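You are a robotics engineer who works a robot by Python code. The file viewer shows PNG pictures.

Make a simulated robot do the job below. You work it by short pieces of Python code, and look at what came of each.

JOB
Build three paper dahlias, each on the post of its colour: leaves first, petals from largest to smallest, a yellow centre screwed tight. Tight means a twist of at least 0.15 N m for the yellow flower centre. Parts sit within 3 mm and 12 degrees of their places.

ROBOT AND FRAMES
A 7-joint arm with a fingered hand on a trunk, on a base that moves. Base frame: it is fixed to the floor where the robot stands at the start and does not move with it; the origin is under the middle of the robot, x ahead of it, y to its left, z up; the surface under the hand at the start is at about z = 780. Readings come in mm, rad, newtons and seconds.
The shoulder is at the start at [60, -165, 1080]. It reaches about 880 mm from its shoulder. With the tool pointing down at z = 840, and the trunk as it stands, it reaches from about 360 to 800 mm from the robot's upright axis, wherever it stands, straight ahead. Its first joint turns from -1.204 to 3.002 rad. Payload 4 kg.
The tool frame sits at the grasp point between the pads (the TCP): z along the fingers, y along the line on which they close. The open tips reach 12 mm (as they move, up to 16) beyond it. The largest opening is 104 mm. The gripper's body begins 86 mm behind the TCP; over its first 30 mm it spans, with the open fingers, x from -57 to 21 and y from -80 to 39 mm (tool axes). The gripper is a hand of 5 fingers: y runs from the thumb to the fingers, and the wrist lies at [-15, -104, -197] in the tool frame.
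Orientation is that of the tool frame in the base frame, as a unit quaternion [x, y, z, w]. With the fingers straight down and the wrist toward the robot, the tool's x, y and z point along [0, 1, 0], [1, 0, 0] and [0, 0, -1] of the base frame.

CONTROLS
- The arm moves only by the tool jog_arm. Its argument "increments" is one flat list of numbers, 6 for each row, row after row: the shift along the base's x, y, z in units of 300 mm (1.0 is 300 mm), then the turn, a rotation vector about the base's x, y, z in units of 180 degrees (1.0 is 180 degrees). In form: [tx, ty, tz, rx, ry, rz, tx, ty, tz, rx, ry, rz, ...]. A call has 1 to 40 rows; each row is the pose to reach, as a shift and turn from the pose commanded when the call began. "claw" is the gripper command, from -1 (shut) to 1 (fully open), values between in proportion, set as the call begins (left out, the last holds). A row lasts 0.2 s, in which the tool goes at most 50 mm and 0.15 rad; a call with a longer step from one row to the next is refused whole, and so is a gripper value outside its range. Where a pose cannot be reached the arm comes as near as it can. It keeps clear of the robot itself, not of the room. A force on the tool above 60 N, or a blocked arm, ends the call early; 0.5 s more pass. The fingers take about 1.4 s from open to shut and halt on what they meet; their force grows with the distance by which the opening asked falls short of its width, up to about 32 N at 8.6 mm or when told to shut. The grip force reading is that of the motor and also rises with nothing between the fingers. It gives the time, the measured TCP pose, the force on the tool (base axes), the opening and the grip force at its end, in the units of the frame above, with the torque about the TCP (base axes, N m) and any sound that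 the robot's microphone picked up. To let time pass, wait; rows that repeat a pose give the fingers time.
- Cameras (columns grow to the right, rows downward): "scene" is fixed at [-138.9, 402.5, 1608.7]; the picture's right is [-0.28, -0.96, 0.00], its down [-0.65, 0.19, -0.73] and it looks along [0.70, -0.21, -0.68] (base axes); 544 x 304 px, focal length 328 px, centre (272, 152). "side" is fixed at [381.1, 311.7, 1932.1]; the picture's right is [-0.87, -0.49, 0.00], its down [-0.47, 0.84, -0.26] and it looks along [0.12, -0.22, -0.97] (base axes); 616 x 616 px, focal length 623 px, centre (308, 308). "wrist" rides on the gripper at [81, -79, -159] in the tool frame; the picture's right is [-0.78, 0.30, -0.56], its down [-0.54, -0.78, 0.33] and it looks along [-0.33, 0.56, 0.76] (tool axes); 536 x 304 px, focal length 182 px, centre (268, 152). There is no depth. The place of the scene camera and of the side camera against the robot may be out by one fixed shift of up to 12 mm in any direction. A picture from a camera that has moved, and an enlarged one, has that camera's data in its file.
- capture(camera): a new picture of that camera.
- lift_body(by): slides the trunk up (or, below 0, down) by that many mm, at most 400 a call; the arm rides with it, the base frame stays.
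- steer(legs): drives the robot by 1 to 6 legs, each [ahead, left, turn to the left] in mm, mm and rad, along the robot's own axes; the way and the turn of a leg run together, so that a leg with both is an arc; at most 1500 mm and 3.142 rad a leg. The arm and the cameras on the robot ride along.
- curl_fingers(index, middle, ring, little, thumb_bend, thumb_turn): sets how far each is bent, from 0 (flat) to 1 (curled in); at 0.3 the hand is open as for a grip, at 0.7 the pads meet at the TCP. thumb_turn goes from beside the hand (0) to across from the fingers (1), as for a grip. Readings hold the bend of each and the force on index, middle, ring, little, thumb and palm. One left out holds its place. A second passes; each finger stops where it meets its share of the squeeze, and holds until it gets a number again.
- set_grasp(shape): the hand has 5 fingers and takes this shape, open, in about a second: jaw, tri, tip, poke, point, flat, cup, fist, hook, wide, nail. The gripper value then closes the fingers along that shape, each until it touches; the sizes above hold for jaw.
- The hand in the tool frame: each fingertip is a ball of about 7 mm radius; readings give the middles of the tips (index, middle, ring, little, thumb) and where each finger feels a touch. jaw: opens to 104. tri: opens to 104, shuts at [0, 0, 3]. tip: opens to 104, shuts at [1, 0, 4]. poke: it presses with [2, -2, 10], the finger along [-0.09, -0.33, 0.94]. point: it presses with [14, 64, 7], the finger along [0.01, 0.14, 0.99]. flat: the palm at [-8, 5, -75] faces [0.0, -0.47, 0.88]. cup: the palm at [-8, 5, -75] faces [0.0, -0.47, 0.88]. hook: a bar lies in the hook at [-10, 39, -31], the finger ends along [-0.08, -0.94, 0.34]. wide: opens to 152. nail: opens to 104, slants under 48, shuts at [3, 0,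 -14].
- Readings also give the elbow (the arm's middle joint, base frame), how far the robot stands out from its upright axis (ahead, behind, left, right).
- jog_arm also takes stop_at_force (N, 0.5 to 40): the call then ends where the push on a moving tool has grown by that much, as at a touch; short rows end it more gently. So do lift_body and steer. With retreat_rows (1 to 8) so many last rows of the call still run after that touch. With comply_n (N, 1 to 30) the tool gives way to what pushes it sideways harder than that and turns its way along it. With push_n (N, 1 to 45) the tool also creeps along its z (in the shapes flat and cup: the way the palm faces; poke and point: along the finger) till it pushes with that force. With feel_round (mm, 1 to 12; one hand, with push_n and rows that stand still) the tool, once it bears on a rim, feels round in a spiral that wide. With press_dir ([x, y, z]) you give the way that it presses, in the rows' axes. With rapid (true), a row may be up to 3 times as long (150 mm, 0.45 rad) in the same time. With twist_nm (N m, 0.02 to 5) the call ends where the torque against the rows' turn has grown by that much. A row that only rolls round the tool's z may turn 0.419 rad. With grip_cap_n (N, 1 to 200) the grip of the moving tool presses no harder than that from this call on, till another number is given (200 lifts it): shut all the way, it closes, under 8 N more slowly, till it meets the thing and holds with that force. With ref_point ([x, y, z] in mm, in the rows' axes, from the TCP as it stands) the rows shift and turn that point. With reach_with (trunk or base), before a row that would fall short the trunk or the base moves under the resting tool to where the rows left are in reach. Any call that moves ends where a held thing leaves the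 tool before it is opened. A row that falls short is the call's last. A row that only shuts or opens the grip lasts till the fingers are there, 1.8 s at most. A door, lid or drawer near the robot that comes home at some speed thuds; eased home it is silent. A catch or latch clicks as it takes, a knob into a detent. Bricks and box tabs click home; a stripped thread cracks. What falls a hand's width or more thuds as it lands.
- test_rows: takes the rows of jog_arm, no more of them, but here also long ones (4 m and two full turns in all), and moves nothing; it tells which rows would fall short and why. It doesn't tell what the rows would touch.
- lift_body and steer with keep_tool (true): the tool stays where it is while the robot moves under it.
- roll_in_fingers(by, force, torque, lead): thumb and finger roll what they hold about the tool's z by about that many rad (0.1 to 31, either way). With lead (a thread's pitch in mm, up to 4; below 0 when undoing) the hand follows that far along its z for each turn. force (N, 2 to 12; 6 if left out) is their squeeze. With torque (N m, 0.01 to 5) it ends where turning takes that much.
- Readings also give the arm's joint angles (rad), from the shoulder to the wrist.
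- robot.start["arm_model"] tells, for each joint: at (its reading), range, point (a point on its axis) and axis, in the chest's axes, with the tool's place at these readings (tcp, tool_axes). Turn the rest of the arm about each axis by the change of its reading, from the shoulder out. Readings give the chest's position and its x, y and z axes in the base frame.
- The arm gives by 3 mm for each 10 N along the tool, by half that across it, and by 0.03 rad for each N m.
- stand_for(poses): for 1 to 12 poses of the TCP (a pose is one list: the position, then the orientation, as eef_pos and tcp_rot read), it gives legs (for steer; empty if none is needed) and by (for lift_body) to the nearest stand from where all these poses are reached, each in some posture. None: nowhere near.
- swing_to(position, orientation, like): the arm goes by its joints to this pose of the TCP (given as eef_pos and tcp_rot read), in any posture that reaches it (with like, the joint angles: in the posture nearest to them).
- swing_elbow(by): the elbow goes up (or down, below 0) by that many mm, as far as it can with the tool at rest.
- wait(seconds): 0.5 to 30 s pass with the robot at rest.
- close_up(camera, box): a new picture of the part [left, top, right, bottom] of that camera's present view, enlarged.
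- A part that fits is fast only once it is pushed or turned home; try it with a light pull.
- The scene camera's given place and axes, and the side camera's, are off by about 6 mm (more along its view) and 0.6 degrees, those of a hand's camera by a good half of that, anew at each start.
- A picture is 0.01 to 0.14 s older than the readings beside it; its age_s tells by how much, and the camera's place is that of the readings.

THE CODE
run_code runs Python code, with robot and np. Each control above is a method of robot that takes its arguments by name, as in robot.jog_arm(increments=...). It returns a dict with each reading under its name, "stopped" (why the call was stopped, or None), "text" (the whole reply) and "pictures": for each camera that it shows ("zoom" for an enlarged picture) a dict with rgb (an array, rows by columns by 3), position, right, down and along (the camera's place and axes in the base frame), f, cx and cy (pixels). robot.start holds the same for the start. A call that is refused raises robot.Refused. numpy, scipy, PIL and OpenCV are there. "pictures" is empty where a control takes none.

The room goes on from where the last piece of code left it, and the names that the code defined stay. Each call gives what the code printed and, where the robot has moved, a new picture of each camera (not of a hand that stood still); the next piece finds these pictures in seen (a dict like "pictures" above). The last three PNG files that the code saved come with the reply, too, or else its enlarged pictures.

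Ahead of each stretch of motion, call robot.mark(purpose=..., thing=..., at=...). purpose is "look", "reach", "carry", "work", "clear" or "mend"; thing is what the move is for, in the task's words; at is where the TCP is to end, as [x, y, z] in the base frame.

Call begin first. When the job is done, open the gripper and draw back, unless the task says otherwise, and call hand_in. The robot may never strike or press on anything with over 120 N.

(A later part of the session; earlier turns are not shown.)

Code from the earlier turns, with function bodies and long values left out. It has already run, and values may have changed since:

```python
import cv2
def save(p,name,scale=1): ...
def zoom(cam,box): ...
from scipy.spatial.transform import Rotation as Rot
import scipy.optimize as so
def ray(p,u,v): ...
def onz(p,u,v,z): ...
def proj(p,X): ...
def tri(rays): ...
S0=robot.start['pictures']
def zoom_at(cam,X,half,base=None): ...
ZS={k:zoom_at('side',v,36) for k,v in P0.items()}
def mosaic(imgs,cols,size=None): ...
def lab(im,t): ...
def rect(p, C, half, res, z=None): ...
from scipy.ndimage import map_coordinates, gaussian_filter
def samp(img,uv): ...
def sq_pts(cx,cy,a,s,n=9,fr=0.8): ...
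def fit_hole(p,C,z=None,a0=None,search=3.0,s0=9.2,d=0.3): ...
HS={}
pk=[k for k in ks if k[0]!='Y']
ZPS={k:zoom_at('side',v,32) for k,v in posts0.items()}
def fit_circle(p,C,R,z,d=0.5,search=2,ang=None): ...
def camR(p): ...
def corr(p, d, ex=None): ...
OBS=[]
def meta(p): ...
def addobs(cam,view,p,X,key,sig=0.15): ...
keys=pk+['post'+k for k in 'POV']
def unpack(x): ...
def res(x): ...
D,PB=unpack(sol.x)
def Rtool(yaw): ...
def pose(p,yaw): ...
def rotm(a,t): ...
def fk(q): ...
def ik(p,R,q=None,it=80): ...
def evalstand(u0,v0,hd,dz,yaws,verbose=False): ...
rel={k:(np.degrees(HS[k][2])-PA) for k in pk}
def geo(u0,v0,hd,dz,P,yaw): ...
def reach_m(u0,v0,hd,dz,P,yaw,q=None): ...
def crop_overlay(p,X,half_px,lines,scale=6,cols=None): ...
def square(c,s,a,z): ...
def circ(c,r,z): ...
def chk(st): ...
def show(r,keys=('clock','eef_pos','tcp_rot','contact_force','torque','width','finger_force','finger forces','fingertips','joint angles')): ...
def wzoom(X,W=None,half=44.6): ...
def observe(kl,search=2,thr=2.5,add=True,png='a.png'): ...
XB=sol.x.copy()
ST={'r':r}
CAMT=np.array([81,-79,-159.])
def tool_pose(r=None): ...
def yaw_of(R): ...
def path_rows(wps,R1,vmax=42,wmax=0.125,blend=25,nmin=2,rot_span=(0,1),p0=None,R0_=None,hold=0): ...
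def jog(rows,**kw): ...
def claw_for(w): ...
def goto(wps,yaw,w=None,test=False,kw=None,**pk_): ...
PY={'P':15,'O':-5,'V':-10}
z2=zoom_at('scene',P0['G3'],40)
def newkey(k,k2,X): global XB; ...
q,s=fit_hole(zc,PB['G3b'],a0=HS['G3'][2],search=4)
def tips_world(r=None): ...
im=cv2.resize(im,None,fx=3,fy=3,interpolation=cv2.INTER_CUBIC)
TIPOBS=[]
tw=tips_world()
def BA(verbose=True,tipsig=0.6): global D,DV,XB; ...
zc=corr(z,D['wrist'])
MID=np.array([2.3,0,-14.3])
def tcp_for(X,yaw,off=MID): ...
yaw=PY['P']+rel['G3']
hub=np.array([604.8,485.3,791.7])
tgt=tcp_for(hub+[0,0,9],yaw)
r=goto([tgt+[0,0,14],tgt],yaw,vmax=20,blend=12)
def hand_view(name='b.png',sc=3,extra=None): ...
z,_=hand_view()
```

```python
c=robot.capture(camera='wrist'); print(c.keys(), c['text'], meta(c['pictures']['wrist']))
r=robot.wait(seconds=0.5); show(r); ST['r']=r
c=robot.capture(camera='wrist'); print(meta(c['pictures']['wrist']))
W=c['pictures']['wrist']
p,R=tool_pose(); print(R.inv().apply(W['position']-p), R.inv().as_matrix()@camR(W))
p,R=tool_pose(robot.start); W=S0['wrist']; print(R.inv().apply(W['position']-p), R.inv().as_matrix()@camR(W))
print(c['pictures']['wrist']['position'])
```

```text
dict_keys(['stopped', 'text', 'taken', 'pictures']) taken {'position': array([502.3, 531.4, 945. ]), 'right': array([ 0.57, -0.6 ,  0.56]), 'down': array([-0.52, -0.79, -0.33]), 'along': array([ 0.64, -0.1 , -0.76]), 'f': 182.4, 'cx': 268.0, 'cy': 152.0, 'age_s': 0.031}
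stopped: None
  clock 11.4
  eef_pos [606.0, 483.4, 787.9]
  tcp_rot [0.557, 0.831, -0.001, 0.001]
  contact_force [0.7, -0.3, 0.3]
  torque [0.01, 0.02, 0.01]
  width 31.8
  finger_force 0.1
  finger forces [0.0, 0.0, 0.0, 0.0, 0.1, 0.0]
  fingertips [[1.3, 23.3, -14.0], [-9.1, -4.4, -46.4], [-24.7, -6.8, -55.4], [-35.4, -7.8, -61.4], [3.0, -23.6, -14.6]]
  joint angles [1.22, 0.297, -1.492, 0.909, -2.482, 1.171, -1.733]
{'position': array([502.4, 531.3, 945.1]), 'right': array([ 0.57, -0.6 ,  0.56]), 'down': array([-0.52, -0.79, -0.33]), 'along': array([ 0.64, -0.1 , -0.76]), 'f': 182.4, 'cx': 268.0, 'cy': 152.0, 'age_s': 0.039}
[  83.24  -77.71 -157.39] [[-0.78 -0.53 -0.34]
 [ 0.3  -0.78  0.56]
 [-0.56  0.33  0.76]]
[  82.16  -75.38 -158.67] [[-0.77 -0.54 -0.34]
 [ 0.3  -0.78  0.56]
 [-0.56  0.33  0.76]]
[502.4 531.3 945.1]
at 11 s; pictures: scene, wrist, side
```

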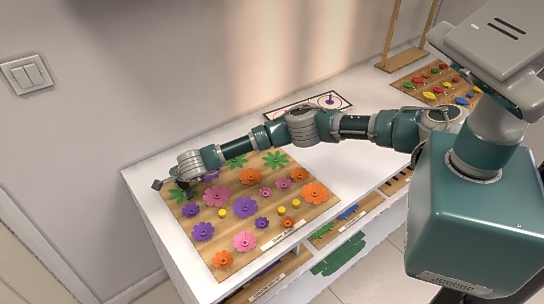

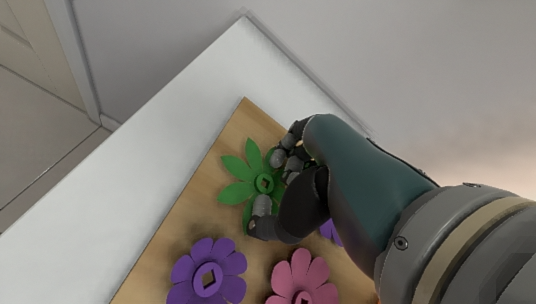

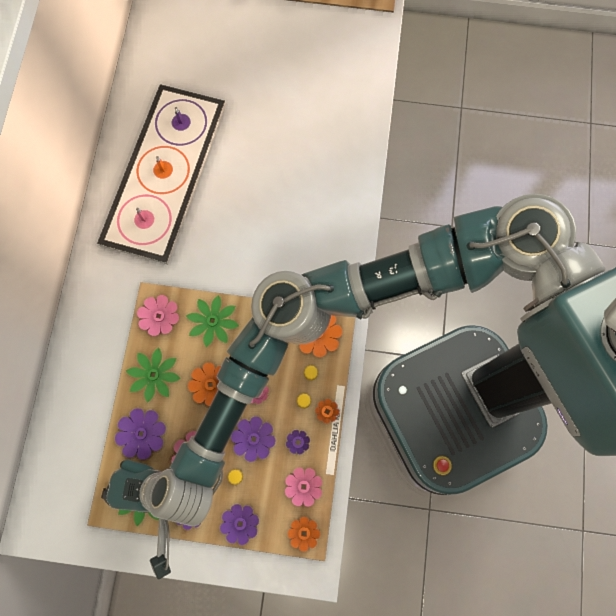

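```python
Rs=[]
for rr,W in ((robot.start,S0['wrist']),(ST['r'],c['pictures']['wrist'])):
    Rs.append(tool_pose(rr)[1].inv().as_matrix()@camR(W))
np.set_printoptions(precision=4); print(Rs); np.set_printoptions(precision=2)
RM=Rot.from_matrix(np.array(Rs)).mean().as_matrix()
def camtool(z):
    q=dict(z); q.update(position=CAMT.copy(),right=RM[:,0],down=RM[:,1],along=RM[:,2]); return corr(q,D['wrist'])
def tool_from_cam(W):
    R=camR(W)@RM.T; return W['position']-R@CAMT,Rot.from_matrix(R)
print(tool_from_cam(c['pictures']['wrist'])[0])
TIPOBS=[]
ft=np.array(ST['r']['fingertips'])
for t,uv in ((ft[0],(890/3,156/3)),(ft[4],(699/3,748/3))):
    TIPOBS.append(((t-CAMT)@RM,(np.array(uv)-[z['cx'],z['cy']])/z['f']))
import inspect
src_ok=True
def BA(verbose=True,tipsig=0.6):
    global D,XB,DV
    views=sorted({o[1] for o in OBS if o[0]=='wrist'}); n0=20+2*len(keys)
    x=np.r_[XB[:n0],np.zeros(6*len(views))]
    groups={}
    for o in OBS: groups.setdefault((o[0],o[1]),[]).append(o)
    G=[]
    for (cam,view),L in groups.items():
        p=L[0][2]
        G.append((cam,view,p['position'],camR(p),np.array([(o[3]-[o[2]['cx'],o[2]['cy']])/o[2]['f'] for o in L]),[keys.index(o[4]) for o in L],np.array([o[5] for o in L])))
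    isp=np.array([k.startswith('post') for k in keys])
    SV=np.tile([1,1,1,1.5,1.5,1.5],(len(views),1))
    def res(x):
        P=np.c_[x[20:n0].reshape(-1,2),np.where(isp,x[19],x[18])]; r=[]
        for cam,view,pos,R,nuv,idx,sig in G:
            d=x[{'side':0,'scene':6,'wrist':12}[cam]:][:6].copy()
            if cam=='wrist':
                e=x[n0+6*views.index(view):][:6]; d+=np.r_[e[:3]@R,e[3:]@R]
            R2=R@Rot.from_rotvec(d[3:]*1e-3).as_matrix(); Xc=(P[idx]-pos-R@d[:3])@R2
            r.append(((Xc[:,:2]-nuv*Xc[:,2:])/sig[:,None]).ravel())
        Rw=Rot.from_rotvec(x[15:18]*1e-3).as_matrix()
        for Xc,nuv in TIPOBS:
            Xc=(Xc-x[12:15])@Rw; r.append((Xc[:2]-nuv*Xc[2])/tipsig)
        r+=[x[:12]/7,x[12:15]/3,x[15:18]/5,(x[n0:].reshape(-1,6)/SV).ravel()]
        return np.concatenate(r)
    sol=so.least_squares(res,x,loss='soft_l1',f_scale=2); XB=sol.x
    D,P=unpack(XB); PB.update(P); DV=XB[n0:].reshape(-1,6)
    sd=np.sqrt(np.diag(np.linalg.inv(sol.jac.T@sol.jac)))
    if verbose:
        print(D,'cost',sol.cost,'z',XB[18:20],'sd',sd[12:22]); print(DV)
observe(['V4','P1'],png=None)
BA(tipsig=100); print(PB['G3b'],[proj(camtool(z),t)*3 for t in ft[[0,4]]])
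BA(); print(PB['G3b'],[proj(camtool(z),t)*3 for t in ft[[0,4]]])
zt=camtool(z)
for zz in (-8,-6,-4,-2):
    X=onz(zt,738/3,468/3,zz); q,s=fit_hole(zt,X,search=1); q2,s2=fit_circle(zt,q,10.4,zz,search=1,d=0.25); print(zz,q,q2)
```

```text
[array([[-0.7749, -0.5353, -0.3361],
       [ 0.296 , -0.7771,  0.5554],
       [-0.5585,  0.3309,  0.7606]]), array([[-0.776 , -0.5343, -0.3351],
       [ 0.2952, -0.7772,  0.5557],
       [-0.5574,  0.3323,  0.7608]])]
[606.33 486.07 786.24]
V4 [-0.63  1.49] [-0.45  9.23] 8.1 True
{'side': array([ 3.9 ,  3.97, -6.84,  1.1 ,  4.85, -0.86]), 'scene': array([ 7.  ,  1.03, -2.94, -0.48, -8.07,  1.78]), 'wrist': array([ 1.47,  1.47,  2.04,  4.44, -2.61,  2.18])} cost 5.404459708279466 z [790.88 791.58] sd [2.05 1.71 2.44 2.03 1.65 2.11 3.12 3.14 1.9  1.92]
[[-0.44  0.18 -0.39  0.05  0.06  0.09]
 [ 0.21 -0.    0.01  0.36  0.29 -0.03]
 [-0.03  0.47 -0.14  0.21  0.04  0.07]
 [ 0.26 -0.2   0.23 -0.09 -0.14 -0.02]
 [ 0.2  -0.39  0.16 -0.15 -0.07  0.02]]
[605.38 487.53 790.88] [array([911.76, 169.19]), array([703.48, 740.63])]
{'side': array([ 3.27,  3.18, -6.51,  1.23,  5.42,  0.36]), 'scene': array([ 6.71,  0.71, -2.27, -0.5 , -7.03,  2.63]), 'wrist': array([ 2.3 ,  1.7 ,  2.95,  3.55, -2.17,  3.14])} cost 7.892655808538625 z [790.37 791.07] sd [0.57 0.62 2.02 1.87 1.62 2.   2.27 2.3  1.45 1.25]
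[[-0.48  0.36 -0.43  0.11  0.02  0.18]
 [-0.06 -0.24  0.    0.19  0.49 -0.02]
 [ 0.06  0.47 -0.11  0.21 -0.01  0.08]
 [ 0.3  -0.17  0.24 -0.08 -0.16 -0.01]
 [ 0.36 -0.35  0.16 -0.14 -0.13  0.04]]
[606.43 486.57 790.37] [array([900.17, 164.41]), array([689.57, 738.67])]
-8 [ 2.56 -2.06  0.02  9.02] [ 2.72 -2.25 10.13]
-6 [ 1.56 -1.04  0.02  9.15] [ 1.72 -1.24 10.27]
-4 [ 0.57 -0.02  0.02  9.27] [ 0.72 -0.23 10.4 ]
-2 [-0.43  1.    0.02  9.39] [-0.28  0.78 10.53]
at 11 s; pictures: 124_zoom.png
```

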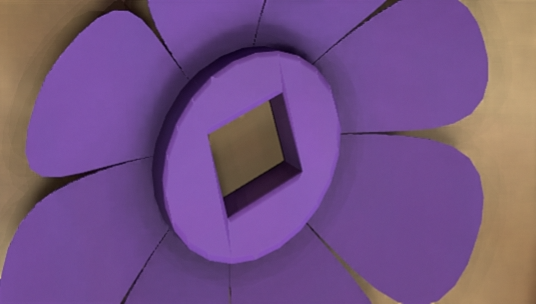

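```python
def rel_rows(steps,rots=None):
    steps=np.array(steps,float).reshape(-1,3)
    rots=np.zeros_like(steps) if rots is None else np.array(rots,float).reshape(-1,3)
    return [float(v) for v in np.c_[steps/300,rots/np.pi].ravel()]
Rt=tool_pose()[1]
dxy=Rt.apply([-1.4,0,0]); dxy[2]=0
robot.mark(purpose='reach',thing='leaves for the pink dahlia',at=[606.5,484.5,778])
r=jog(rel_rows([dxy+[0,0,-z_] for z_ in (3,5,6.5,8,9.5,11,12.5,14)]),stop_at_force=2.5); print(r['text'])
def hand_view(name='b.png',sc=2.5,hub=None):
    z=zoom('wrist',[225,150,315,215]); zc=camtool(z)
    im=cv2.resize(z['rgb'],None,fx=sc,fy=sc,interpolation=cv2.INTER_CUBIC)
    for t in np.array(ST['r']['fingertips'])[[0,4]]:
        u,v=proj(zc,t)*sc; rr=7*zc['f']/np.linalg.norm(t-zc['position'])*sc
        cv2.circle(im,(int(u),int(v)),int(rr),(0,255,255),1)
    if name: save(im,name)
    return z,im
z,_=hand_view(); zt=camtool(z)
print(tool_from_cam(z)[0])
for zz in (-14,-12,-10):
    q,s=fit_hole(zt,[2.3,0,zz],search=3); q2,s2=fit_circle(zt,q,10.4,zz,search=1,d=0.25); print(zz,q,q2)
```

```text
clock: 12.9
eef_pos: [606.3, 482.7, 782.7]
tcp_rot: [0.557, 0.831, 0.0, 0.001]
contact_force: [-0.2, 0.0, 0.1]
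torque: [0.0, 0.0, -0.04]
width: 31.7
finger_force: 0.0
shape: nail
bend: [0.7, 0.93, 0.95, 0.96, 0.5, 1.0]
finger forces: [0.1, 0.0, 0.0, 0.0, 0.0, 0.0]
fingertips: [[1.3, 23.3, -14.0], [-9.1, -4.4, -46.4], [-24.7, -6.8, -55.4], [-35.4, -7.8, -61.4], [3.0, -23.6, -14.6]]
joint angles: [1.213, 0.297, -1.496, 0.904, -2.484, 1.161, -1.73]
elbow: [498.3, 117.0, 1059.9]
joints allow a turn about the tool's z of: [0.524, -0.873]
trunk travel left (down, up): [-670.0, 240.0]
robot x, y, heading: [82.3, -44.2, 0.965]
stands out: [792.0, 240.0, 240.0, 317.0]
chest position: [87.7, -43.6, 1174.2]
chest axes: [[0.5724, 0.82, -0.0034], [-0.82, 0.5724, 0.0018], [0.0034, 0.0018, 1.0]]
stopped in row 5: the force on the tool changed by as much as was asked; the commanded pose now lies on the row's line, as far along as the tool got
[608.01 483.94 780.45]
-14 [ 4.74 -2.15  0.04  8.93] [ 4.75 -2.32 10.03]
-12 [ 3.74 -1.09  0.04  9.06] [ 3.73 -1.26 10.17]
-10 [ 2.73 -0.02  0.04  9.19] [ 2.73 -0.2  10.31]
at 13 s; pictures: scene, wrist, side, b.png
```

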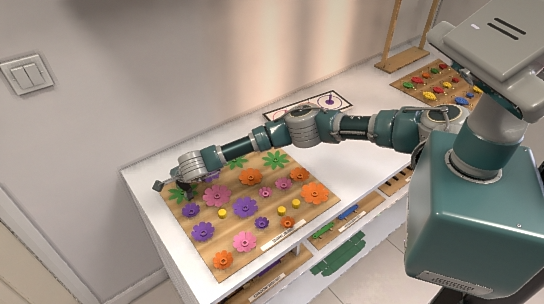

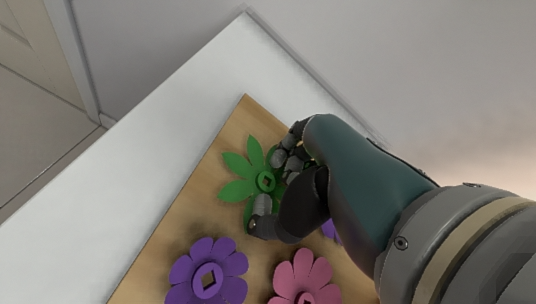

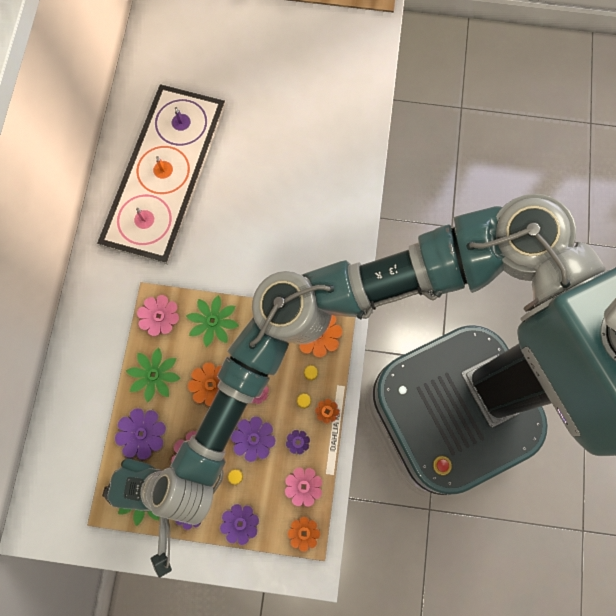

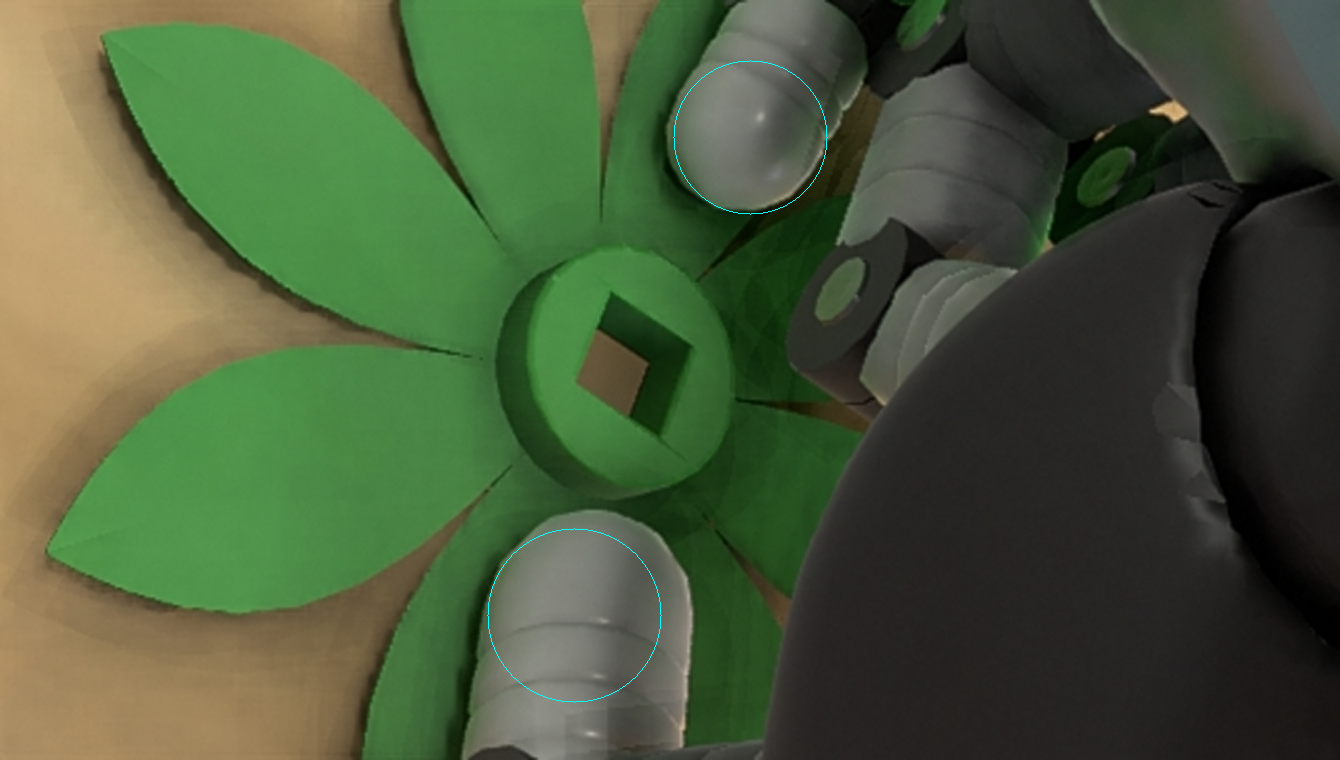

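```python
robot.mark(purpose='reach',thing='leaves for the pink dahlia',at=[606.5,483,780])
r=jog(rel_rows([[0,0,0]]*4),push_n=3); print(r['text'])
z,_=hand_view('a.png'); print(tool_from_cam(z)[0])
```

```text
clock: 13.9
eef_pos: [606.7, 482.8, 782.3]
tcp_rot: [0.557, 0.831, 0.0, 0.001]
contact_force: [0.3, 0.0, 3.6]
mean force: [-0.09, -0.37, 2.35]
torque: [-0.02, -0.03, -0.02]
width: 32.2
finger_force: 0.0
shape: nail
bend: [0.7, 0.93, 0.95, 0.96, 0.5, 1.0]
finger forces: [2.4, 0.1, 0.0, 0.1, 1.3, 0.0]
fingertips: [[1.3, 23.3, -14.0], [-9.1, -4.4, -46.4], [-24.7, -6.8, -55.4], [-35.4, -7.8, -61.4], [3.0, -23.6, -14.6]]
touch: [[5.0, 26.7, -7.2], -, -, -, [-1.6, -26.1, -6.3]]
joint angles: [1.213, 0.297, -1.496, 0.901, -2.485, 1.157, -1.73]
elbow: [496.5, 118.9, 1058.5]
joints allow a turn about the tool's z of: [0.524, -0.873]
trunk travel left (down, up): [-670.0, 240.0]
robot x, y, heading: [82.3, -44.2, 0.965]
stands out: [792.0, 240.0, 240.0, 317.0]
chest position: [87.9, -45.6, 1175.6]
chest axes: [[0.5724, 0.82, -0.003], [-0.82, 0.5724, 0.0017], [0.0031, 0.0015, 1.0]]
[608.29 484.02 780.09]
at 14 s; pictures: scene, wrist, side, a.png
```

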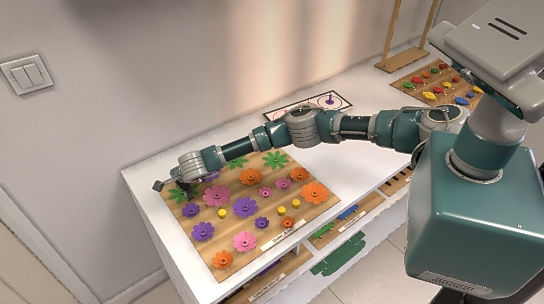

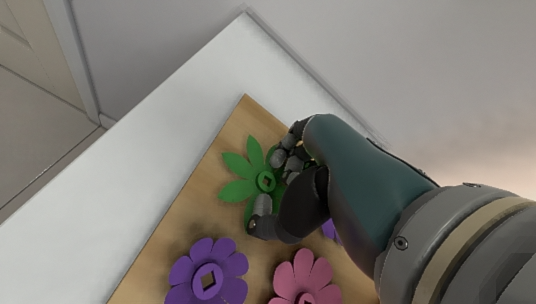

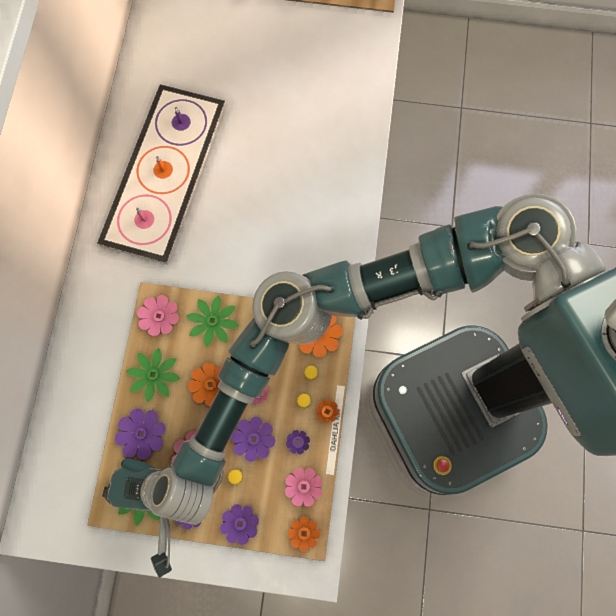

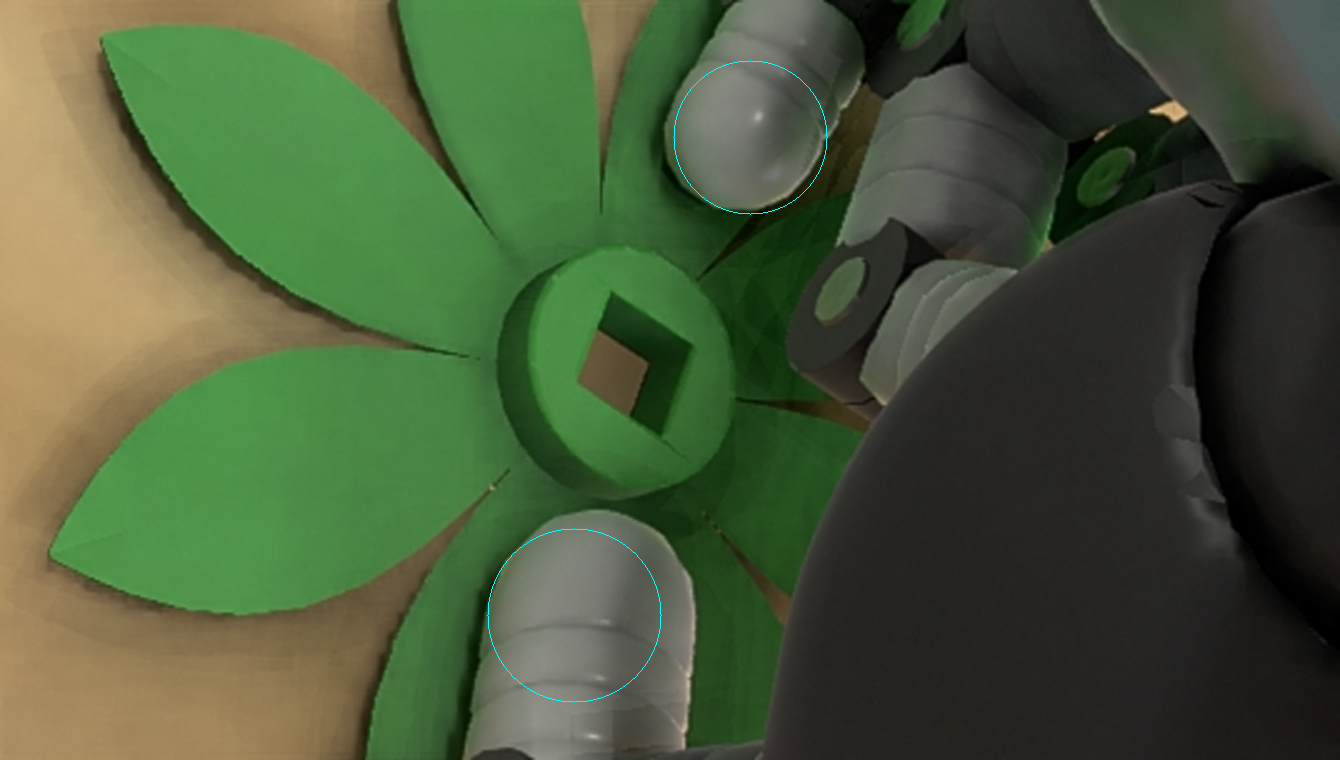

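```python
r=jog(rel_rows([[0,0,0]]*5),push_n=3,claw=-1,grip_cap_n=5); print(r['text'])
z,_=hand_view('a.png'); print(tool_from_cam(z)[0])
```

```text
clock: 16.2
eef_pos: [604.4, 483.0, 781.8]
tcp_rot: [0.557, 0.831, 0.0, 0.001]
contact_force: [0.0, -0.9, 3.6]
mean force: [0.43, -0.27, 2.9]
torque: [0.04, -0.01, -0.02]
width: 15.7
finger_force: 5.0
shape: nail
bend: [0.73, 0.95, 0.97, 0.99, 0.5, 1.0]
finger forces: [6.6, 0.1, 0.0, 0.1, 5.8, 0.1]
fingertips: [[3.7, 13.7, -13.8], [-9.4, -3.8, -50.6], [-24.9, -7.1, -59.8], [-36.0, -8.2, -64.6], [2.9, -16.8, -15.4]]
touch: [[2.2, 11.0, -8.3], -, -, -, [2.0, -10.9, -10.1]]
joint angles: [1.213, 0.295, -1.496, 0.901, -2.485, 1.157, -1.728]
elbow: [496.5, 118.9, 1058.5]
joints allow a turn about the tool's z of: [0.524, -0.873]
trunk travel left (down, up): [-670.0, 240.0]
robot x, y, heading: [82.3, -44.2, 0.965]
stands out: [786.0, 240.0, 240.0, 317.0]
chest position: [87.9, -45.7, 1175.6]
chest axes: [[0.5723, 0.82, -0.0029], [-0.82, 0.5723, 0.0017], [0.0031, 0.0014, 1.0]]
[607.45 483.51 781.12]
at 16 s; pictures: scene, wrist, side, a.png
```

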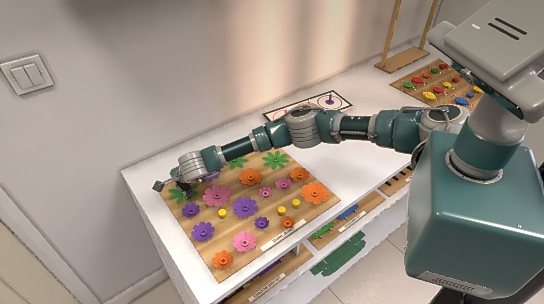

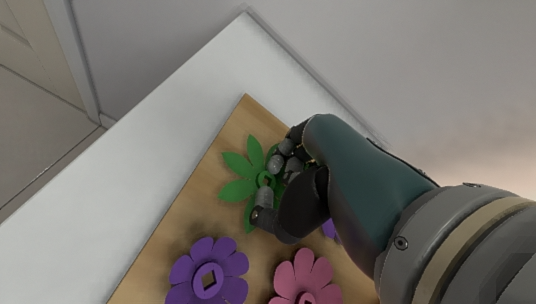

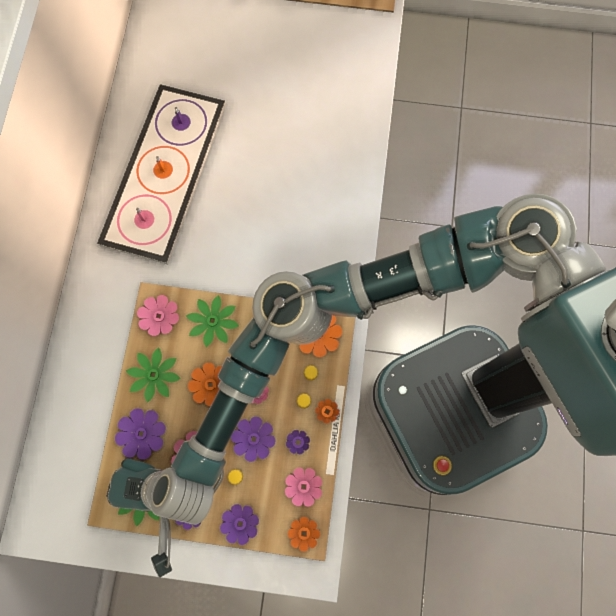

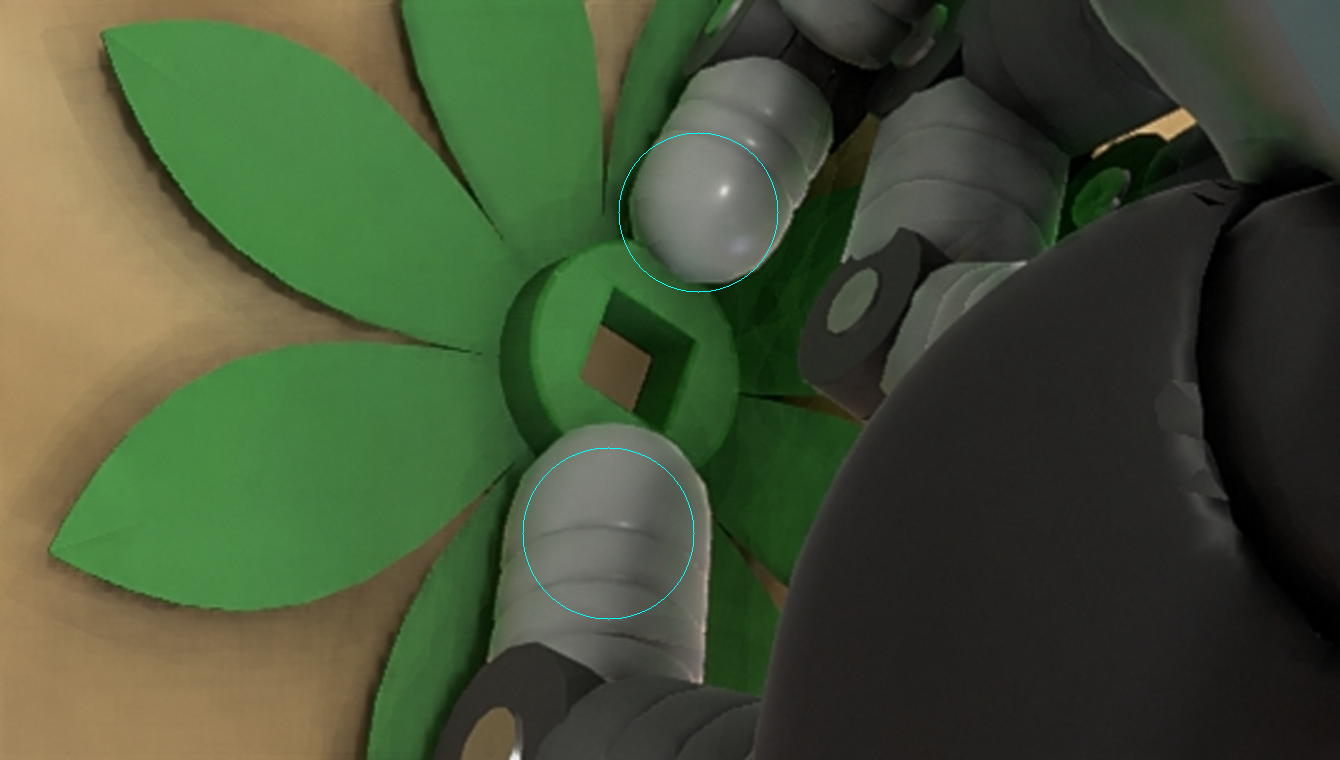

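```python
robot.mark(purpose='carry',thing='leaves for the pink dahlia',at=[606,483,812])
r=jog(rel_rows([[0,0,h] for h in (3,9,17,25,30)])); print(r['text'])
z,_=hand_view('a.png'); print(tool_from_cam(z)[0])
save(zoom_at('scene',hub+[0,0,25],30),'c.png',2)
```

```text
clock: 18.4
eef_pos: [606.7, 482.3, 810.1]
tcp_rot: [0.557, 0.831, -0.001, 0.001]
contact_force: [-0.7, -0.4, 0.0]
torque: [0.0, 0.0, 0.02]
width: 14.1
finger_force: 4.9
shape: nail
bend: [0.73, 1.0, 1.0, 1.0, 0.5, 1.0]
finger forces: [4.8, 0.0, 0.0, 0.0, 4.9, 0.0]
fingertips: [[2.7, 13.8, -12.4], [-9.1, -3.4, -56.5], [-24.8, -5.7, -63.1], [-37.4, -7.1, -69.2], [2.9, -16.8, -15.4]]
touch: [[1.9, 8.5, -9.9], -, -, -, [1.0, -11.3, -7.8]]
joint angles: [1.251, 0.326, -1.489, 0.97, -2.463, 1.215, -1.737]
elbow: [504.5, 112.5, 1076.1]
joints allow a turn about the tool's z of: [0.524, -0.873]
trunk travel left (down, up): [-670.0, 240.0]
robot x, y, heading: [82.3, -44.2, 0.965]
stands out: [786.0, 240.0, 240.0, 328.0]
chest position: [88.4, -45.2, 1175.6]
chest axes: [[0.5724, 0.82, -0.0035], [-0.82, 0.5724, 0.0018], [0.0035, 0.0019, 1.0]]
[607.86 483.23 809.96]
at 18 s; pictures: scene, wrist, side, a.png, c.png
```

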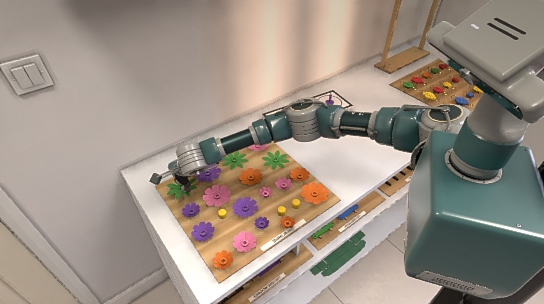

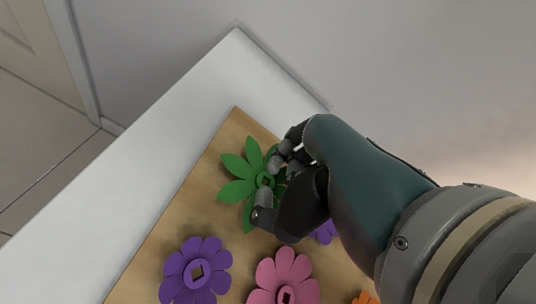

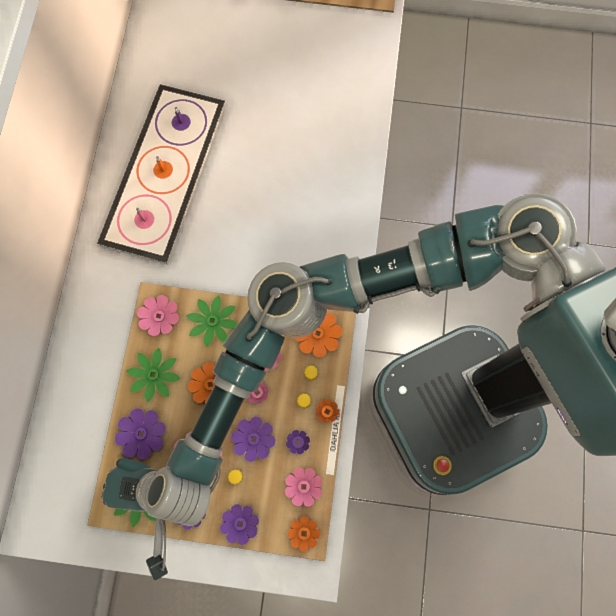

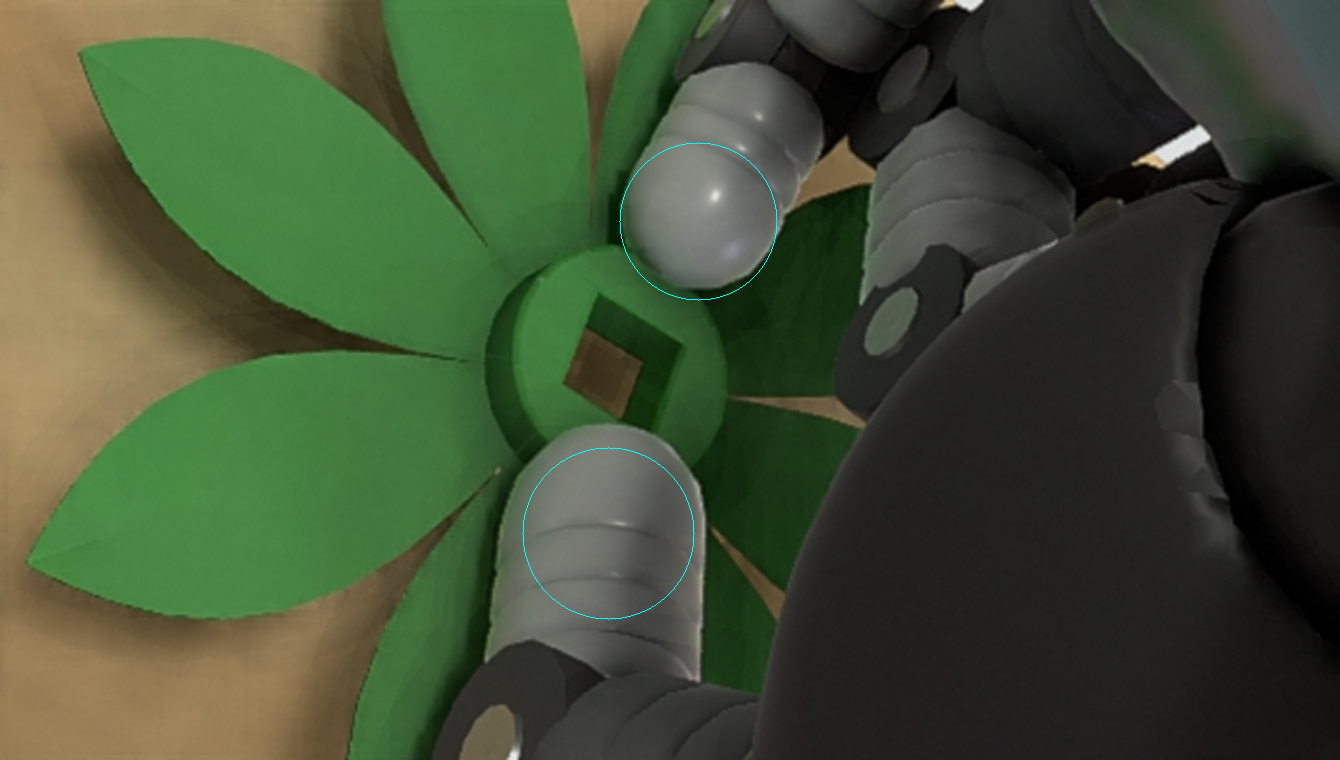

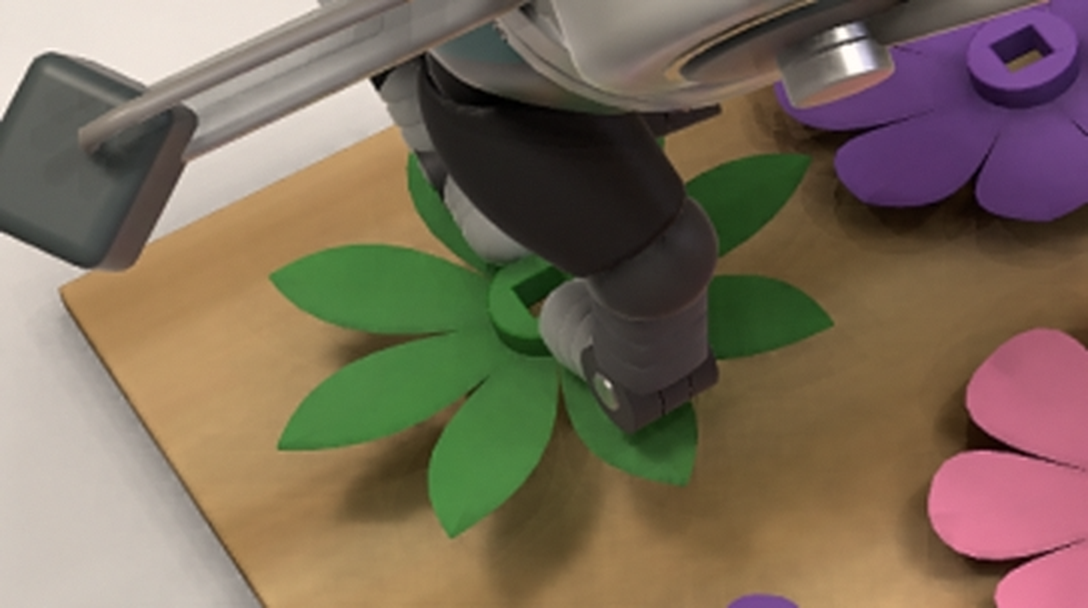

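```python
def edge_meas(img,p,X,T,rng,valid=None,step=0.25):
    # X model points (n,3), T tangents (n,3); returns uv of strongest edge along the normal, normal, strength, side colours
    uv=proj(p,X); t=proj(p,X+T*0.1)-uv; t/=np.linalg.norm(t,axis=1)[:,None]; n=np.c_[t[:,1],-t[:,0]]
    s=np.arange(-rng-3,rng+3+1e-6,step)
    prof=np.mean([samp(img,uv[:,None]+s[None,:,None]*n[:,None]+o*t[:,None]) for o in (-1.2,0,1.2)],0)
    g=np.linalg.norm(np.gradient(prof,axis=1),axis=2)/step
    w=np.exp(-0.5*(s/(rng*1.0))**2)*(np.abs(s)<=rng)
    i=np.argmax(g*w,1); ar=np.arange(len(X))
    k=int(1.5/step); off=np.arange(-k,k+1); idx=np.clip(i[:,None]+off,0,len(s)-1)
    gg=g[ar[:,None],idx]; gg=np.clip(gg-0.6*gg.max(1,keepdims=True),0,None)**2
    so_=(gg*s[idx]).sum(1)/(gg.sum(1)+1e-9)
    k3=int(3/step)
    ca=prof[ar,np.clip(i-k3,0,len(s)-1)];cb=prof[ar,np.clip(i+k3,0,len(s)-1)]
    H,W=img.shape[:2]; ins=(uv[:,0]>rng+3)&(uv[:,0]<W-rng-3)&(uv[:,1]>rng+3)&(uv[:,1]<H-rng-3)
    return uv+so_[:,None]*n,n,g[ar,i]*ins,ca,cb
def sat(c): return (c.max(-1)-c.min(-1))/(c.max(-1)+8)
def hub_model(Rr,S,nc=72,ns=10):
    th=np.arange(nc)*2*np.pi/nc
    X=[np.c_[Rr*np.cos(th),Rr*np.sin(th),0*th]];T=[np.c_[-np.sin(th),np.cos(th),0*th]]
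    P,N=sq_pts(0,0,0,S,n=ns,fr=0.8)
    X.append(np.c_[P,np.zeros(len(P))]);T.append(np.c_[-N[:,1],N[:,0],np.zeros(len(P))])
    return np.concatenate(X),np.concatenate(T),np.r_[np.zeros(nc),np.ones(len(P))].astype(bool)
def fit_hub(p,x0,free,prior=None,rngs=(1.2,0.6,0.35),gmin=0.8):
    # x: x,y,z,tiltx,tilty,yaw,R,S
    img=gaussian_filter(p['rgb'].astype(float),(1.0,1.0,0)); x=np.array(x0,float); free=list(free)
    def pts(x):
        X,T,h=hub_model(x[6],x[7]); R=Rot.from_rotvec([x[3],x[4],0]).as_matrix()@rotm([0,0,1],x[5])
        return X@R.T+x[:3],T@R.T,h
    ppm=p['f']/((x[:3]-p['position'])@p['along'])
    for rg in rngs:
        X,T,h=pts(x); uv,n,g,ca,cb=edge_meas(img,p,X,T,max(rg*ppm,1.5))
        ok=(g>gmin)&np.where(h,np.maximum(sat(ca),sat(cb))>0.3,np.minimum(sat(ca),sat(cb))>0.25)
        w=np.sqrt(np.minimum(g,4)/4)*ok
        def res(y):
            xx=x.copy();xx[free]=y
            r=((proj(p,pts(xx)[0])-uv)*n).sum(1)/ppm*w/0.06
            if prior: r=np.r_[r,[(xx[i]-m)/s for i,(m,s) in prior.items()]]
            return r
        sol=so.least_squares(res,x[free],loss='cauchy',f_scale=1.2,x_scale=np.array([1,1,1,.05,.05,.05,1,1])[free]); x[free]=sol.x
    r=sol.fun[:len(w)]; inl=ok&(np.abs(r)<2)
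    try: sd=np.sqrt(np.diag(np.linalg.inv(sol.jac.T@sol.jac)))
    except Exception: sd=None
    return x,dict(n=(int(inl[~h].sum()),int(inl[h].sum())),sd=sd,uv=uv,inl=inl,X=pts(x)[0],rms=np.sqrt(np.mean(r[inl]**2))*0.06)
out=[]
for k in pk:
    pc=corr(ZS[k],D['side']); x,inf=fit_hub(pc,[*PB[k],0,0,HS[k][2],10.4,9.2],[0,1,5,6,7]); out.append(x)
    print(k,x[:2]-PB[k][:2],round(np.degrees(x[5]),1),x[6:],inf['n']); HS[k][2]=x[5]
print(np.median(out,0)[6:])
# mat rings
def ring_fit(p,c,R,rng=1.5):
    img=gaussian_filter(p['rgb'].astype(float),(1,1,0)); th=np.radians(np.arange(0,360,3)); x=np.r_[c[:2],R]
    ppm=p['f']/((c-p['position'])@p['along'])
    f=lambda x:np.c_[x[0]+x[2]*np.cos(th),x[1]+x[2]*np.sin(th),0*th+c[2]]
    for rg in (rng,0.6):
        uv,n,g,ca,cb=edge_meas(img,p,f(x),np.c_[-np.sin(th),np.cos(th),0*th],rg*ppm)
        x=so.least_squares(lambda x:((proj(p,f(x))-uv)*n).sum(1)/ppm*(g>3)/0.08,x,loss='cauchy').x
    return x
for k in 'POV':
    pc=corr(ZPS[k],D['side']); print(k,PB['post'+k],[ring_fit(pc,PB['post'+k],R,2) for R in (20,49.5,54)])
```

```text
G1 [-0.06  0.02] 18.0 [10.37  9.25] (64, 39)
G2 [-0.1   0.02] 21.1 [10.36  9.25] (63, 37)
G3 [-0.02  0.01] 21.0 [10.35  9.32] (64, 37)
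O1 [-0.01  0.01] 11.8 [10.4   9.25] (71, 40)
O2 [-0.02  0.03] 35.2 [10.4   9.22] (68, 40)
O3 [-0.03  0.03] 21.0 [10.42  9.23] (67, 40)
O4 [-0.04  0.03] 28.1 [10.42  9.23] (71, 40)
O5 [ 0.03 -0.04] 1.7 [10.42  9.22] (72, 40)
P1 [-0.06 -0.03] 21.1 [10.4   9.21] (70, 39)
P2 [-0.01  0.04] 18.0 [10.41  9.19] (61, 40)
P3 [0.05 0.  ] 26.6 [10.42  9.23] (72, 40)
P4 [-0.04  0.02] 21.0 [10.44  9.22] (71, 40)
P5 [-0.    0.01] -25.4 [10.44  9.22] (72, 40)
V1 [-0.07 -0.02] 21.2 [10.35  9.35] (66, 36)
V2 [-0.01  0.  ] 21.0 [10.37  9.34] (70, 38)
V3 [-0.    0.05] 20.9 [10.38  9.3 ] (70, 39)
V4 [0.08 0.07] -24.6 [10.39  9.33] (71, 40)
V5 [ 0.01 -0.01] 20.8 [10.41  9.37] (72, 39)
[10.4   9.24]
P [888.65  45.58 791.07] [array([888.66,  45.61,  19.97]), array([888.66,  45.6 ,  49.02]), array([888.66,  45.6 ,  54.03])]
O [914.5  -63.64 791.07] [array([914.47, -63.65,  19.96]), array([914.46, -63.65,  49.04]), array([914.47, -63.65,  54.01])]
V [ 940.3  -172.9   791.07] [array([ 940.29, -172.91,   19.96]), array([ 940.29, -172.91,   49.04]), array([ 940.29, -172.92,   54.02])]
at 18 s; pictures: none, as the robot has not moved
```

```python
PA=13.3
rel={k:(np.degrees(HS[k][2])-PA) for k in HS}
HR,HSZ=10.42,9.21
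def draw_fit(p,inf,X0,half=16,size=520):
    hp=half*p['f']/((X0-p['position'])@p['along']); sc=size/2/hp
    im=crop_overlay(p,X0,hp,[],scale=sc); u,v=proj(p,X0);o=np.array([int(u-hp),int(v-hp)])
    for a,b,i in zip(proj(p,inf['X']),inf['uv'],inf['inl']):
        a=(a-o)*sc-.5; cv2.circle(im,(int(round(a[0])),int(round(a[1]))),2,(0,255,255) if i else (255,0,0),-1)
    return cv2.resize(im,(size,size))
def hand_zoom(): return zoom('wrist',[222,155,311.3,205.7])
def held_pose(z=None,x0=None,png='a.png',zprior=(-10.5,2.0)):
    z=z or hand_zoom(); zt=camtool(z)
    if x0 is None:
        q,s=fit_hole(zt,[2.7,0,zprior[0]],search=4,s0=9.2); x0=[q[0],q[1],zprior[0],0,0,q[2]]
    x,inf=fit_hub(zt,[*x0[:6],HR,HSZ],[0,1,2,3,4,5],prior={2:zprior,3:(0,.2),4:(0,.2)},rngs=(1.5,1.0,0.6,0.35))
    print('held',x[:3],'tilt',np.degrees(x[3:5]),'ang',round(np.degrees(x[5]),1),inf['n'],'sd',inf['sd'][:3],np.degrees(inf['sd'][3:]),'rms',round(inf['rms'],3))
    im=draw_fit(zt,inf,x[:3])
    if png: save(im,png)
    return x,im
xh,im=held_pose()
```

```text
held [ 3.27  0.01 -8.74] tilt [-1.   -3.68] ang 1.6 (36, 29) sd [0.23 0.25 0.47] [0.36 0.45 0.48] rms 0.054
at 18 s; pictures: a.png
```

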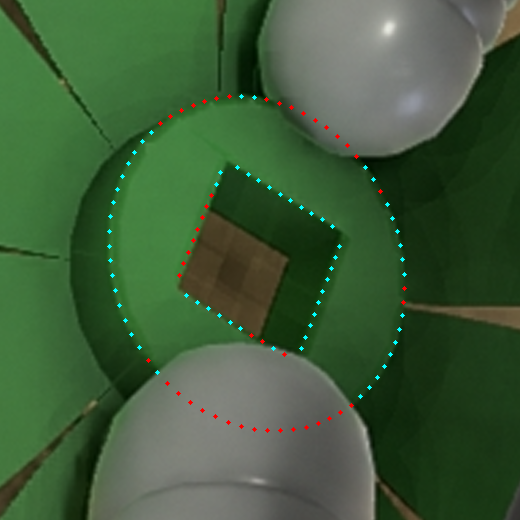

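```python
def place_yaw(xh,near):
    y=PA+np.degrees(xh[5]); return y+90*np.round((near-y)/90)
yaw=place_yaw(xh,PY['P'])
tgt=tcp_for(PB['postP']+[0,0,52.5+6+10],yaw,xh[:3])
p0=tool_pose()[0]
wps=[np.r_[p0[:2]+0.15*(tgt-p0)[:2],865],np.r_[tgt[:2],885],tgt]
print(yaw,tgt,goto(wps,yaw,test=True,blend=40))
robot.mark(purpose='carry',thing='leaves onto the pink post',at=[float(v) for v in tgt])
r=goto(wps,yaw,blend=40); show(r)
xh,im=held_pose(x0=xh)
z=zoom('wrist',[170,120,350,260]); save(z,'b.png',3)
save(zoom_at('scene',PB['postP']+[0,0,50],30),'c.png',2)
```

```text
14.90841827859562 [889.49  42.42 850.83] every row is in reach
fingertips at the last pose, as now bent (base frame): [[902.0, 49.0, 863.0], [888.0, 33.0, 907.0], [890.0, 17.0, 913.0], [893.0, 5.0, 919.0], [872.0, 41.0, 865.0]]
stopped: None
  clock 22.7
  eef_pos [891.3, 43.1, 850.2]
  tcp_rot [0.61, 0.793, 0.0, 0.0]
  contact_force [0.3, 1.2, 0.1]
  torque [0.0, -0.01, -0.01]
  width 14.0
  finger_force 4.9
  finger forces [4.6, 0.0, 0.0, 0.0, 4.8, 0.1]
  fingertips [[2.7, 13.8, -12.4], [-9.1, -3.4, -56.5], [-24.8, -5.7, -63.1], [-37.4, -7.1, -69.2], [3.2, -16.3, -14.7]]
  joint angles [1.131, 1.37, -1.408, 1.262, -2.066, 0.789, -2.292]
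held [ 3.08  0.45 -7.59] tilt [ 2.75 -8.75] ang 2.2 (36, 12) sd [0.23 0.25 0.47] [0.43 0.49 0.64] rms 0.055
at 23 s; pictures: scene, wrist, side, a.png, b.png, c.png
```

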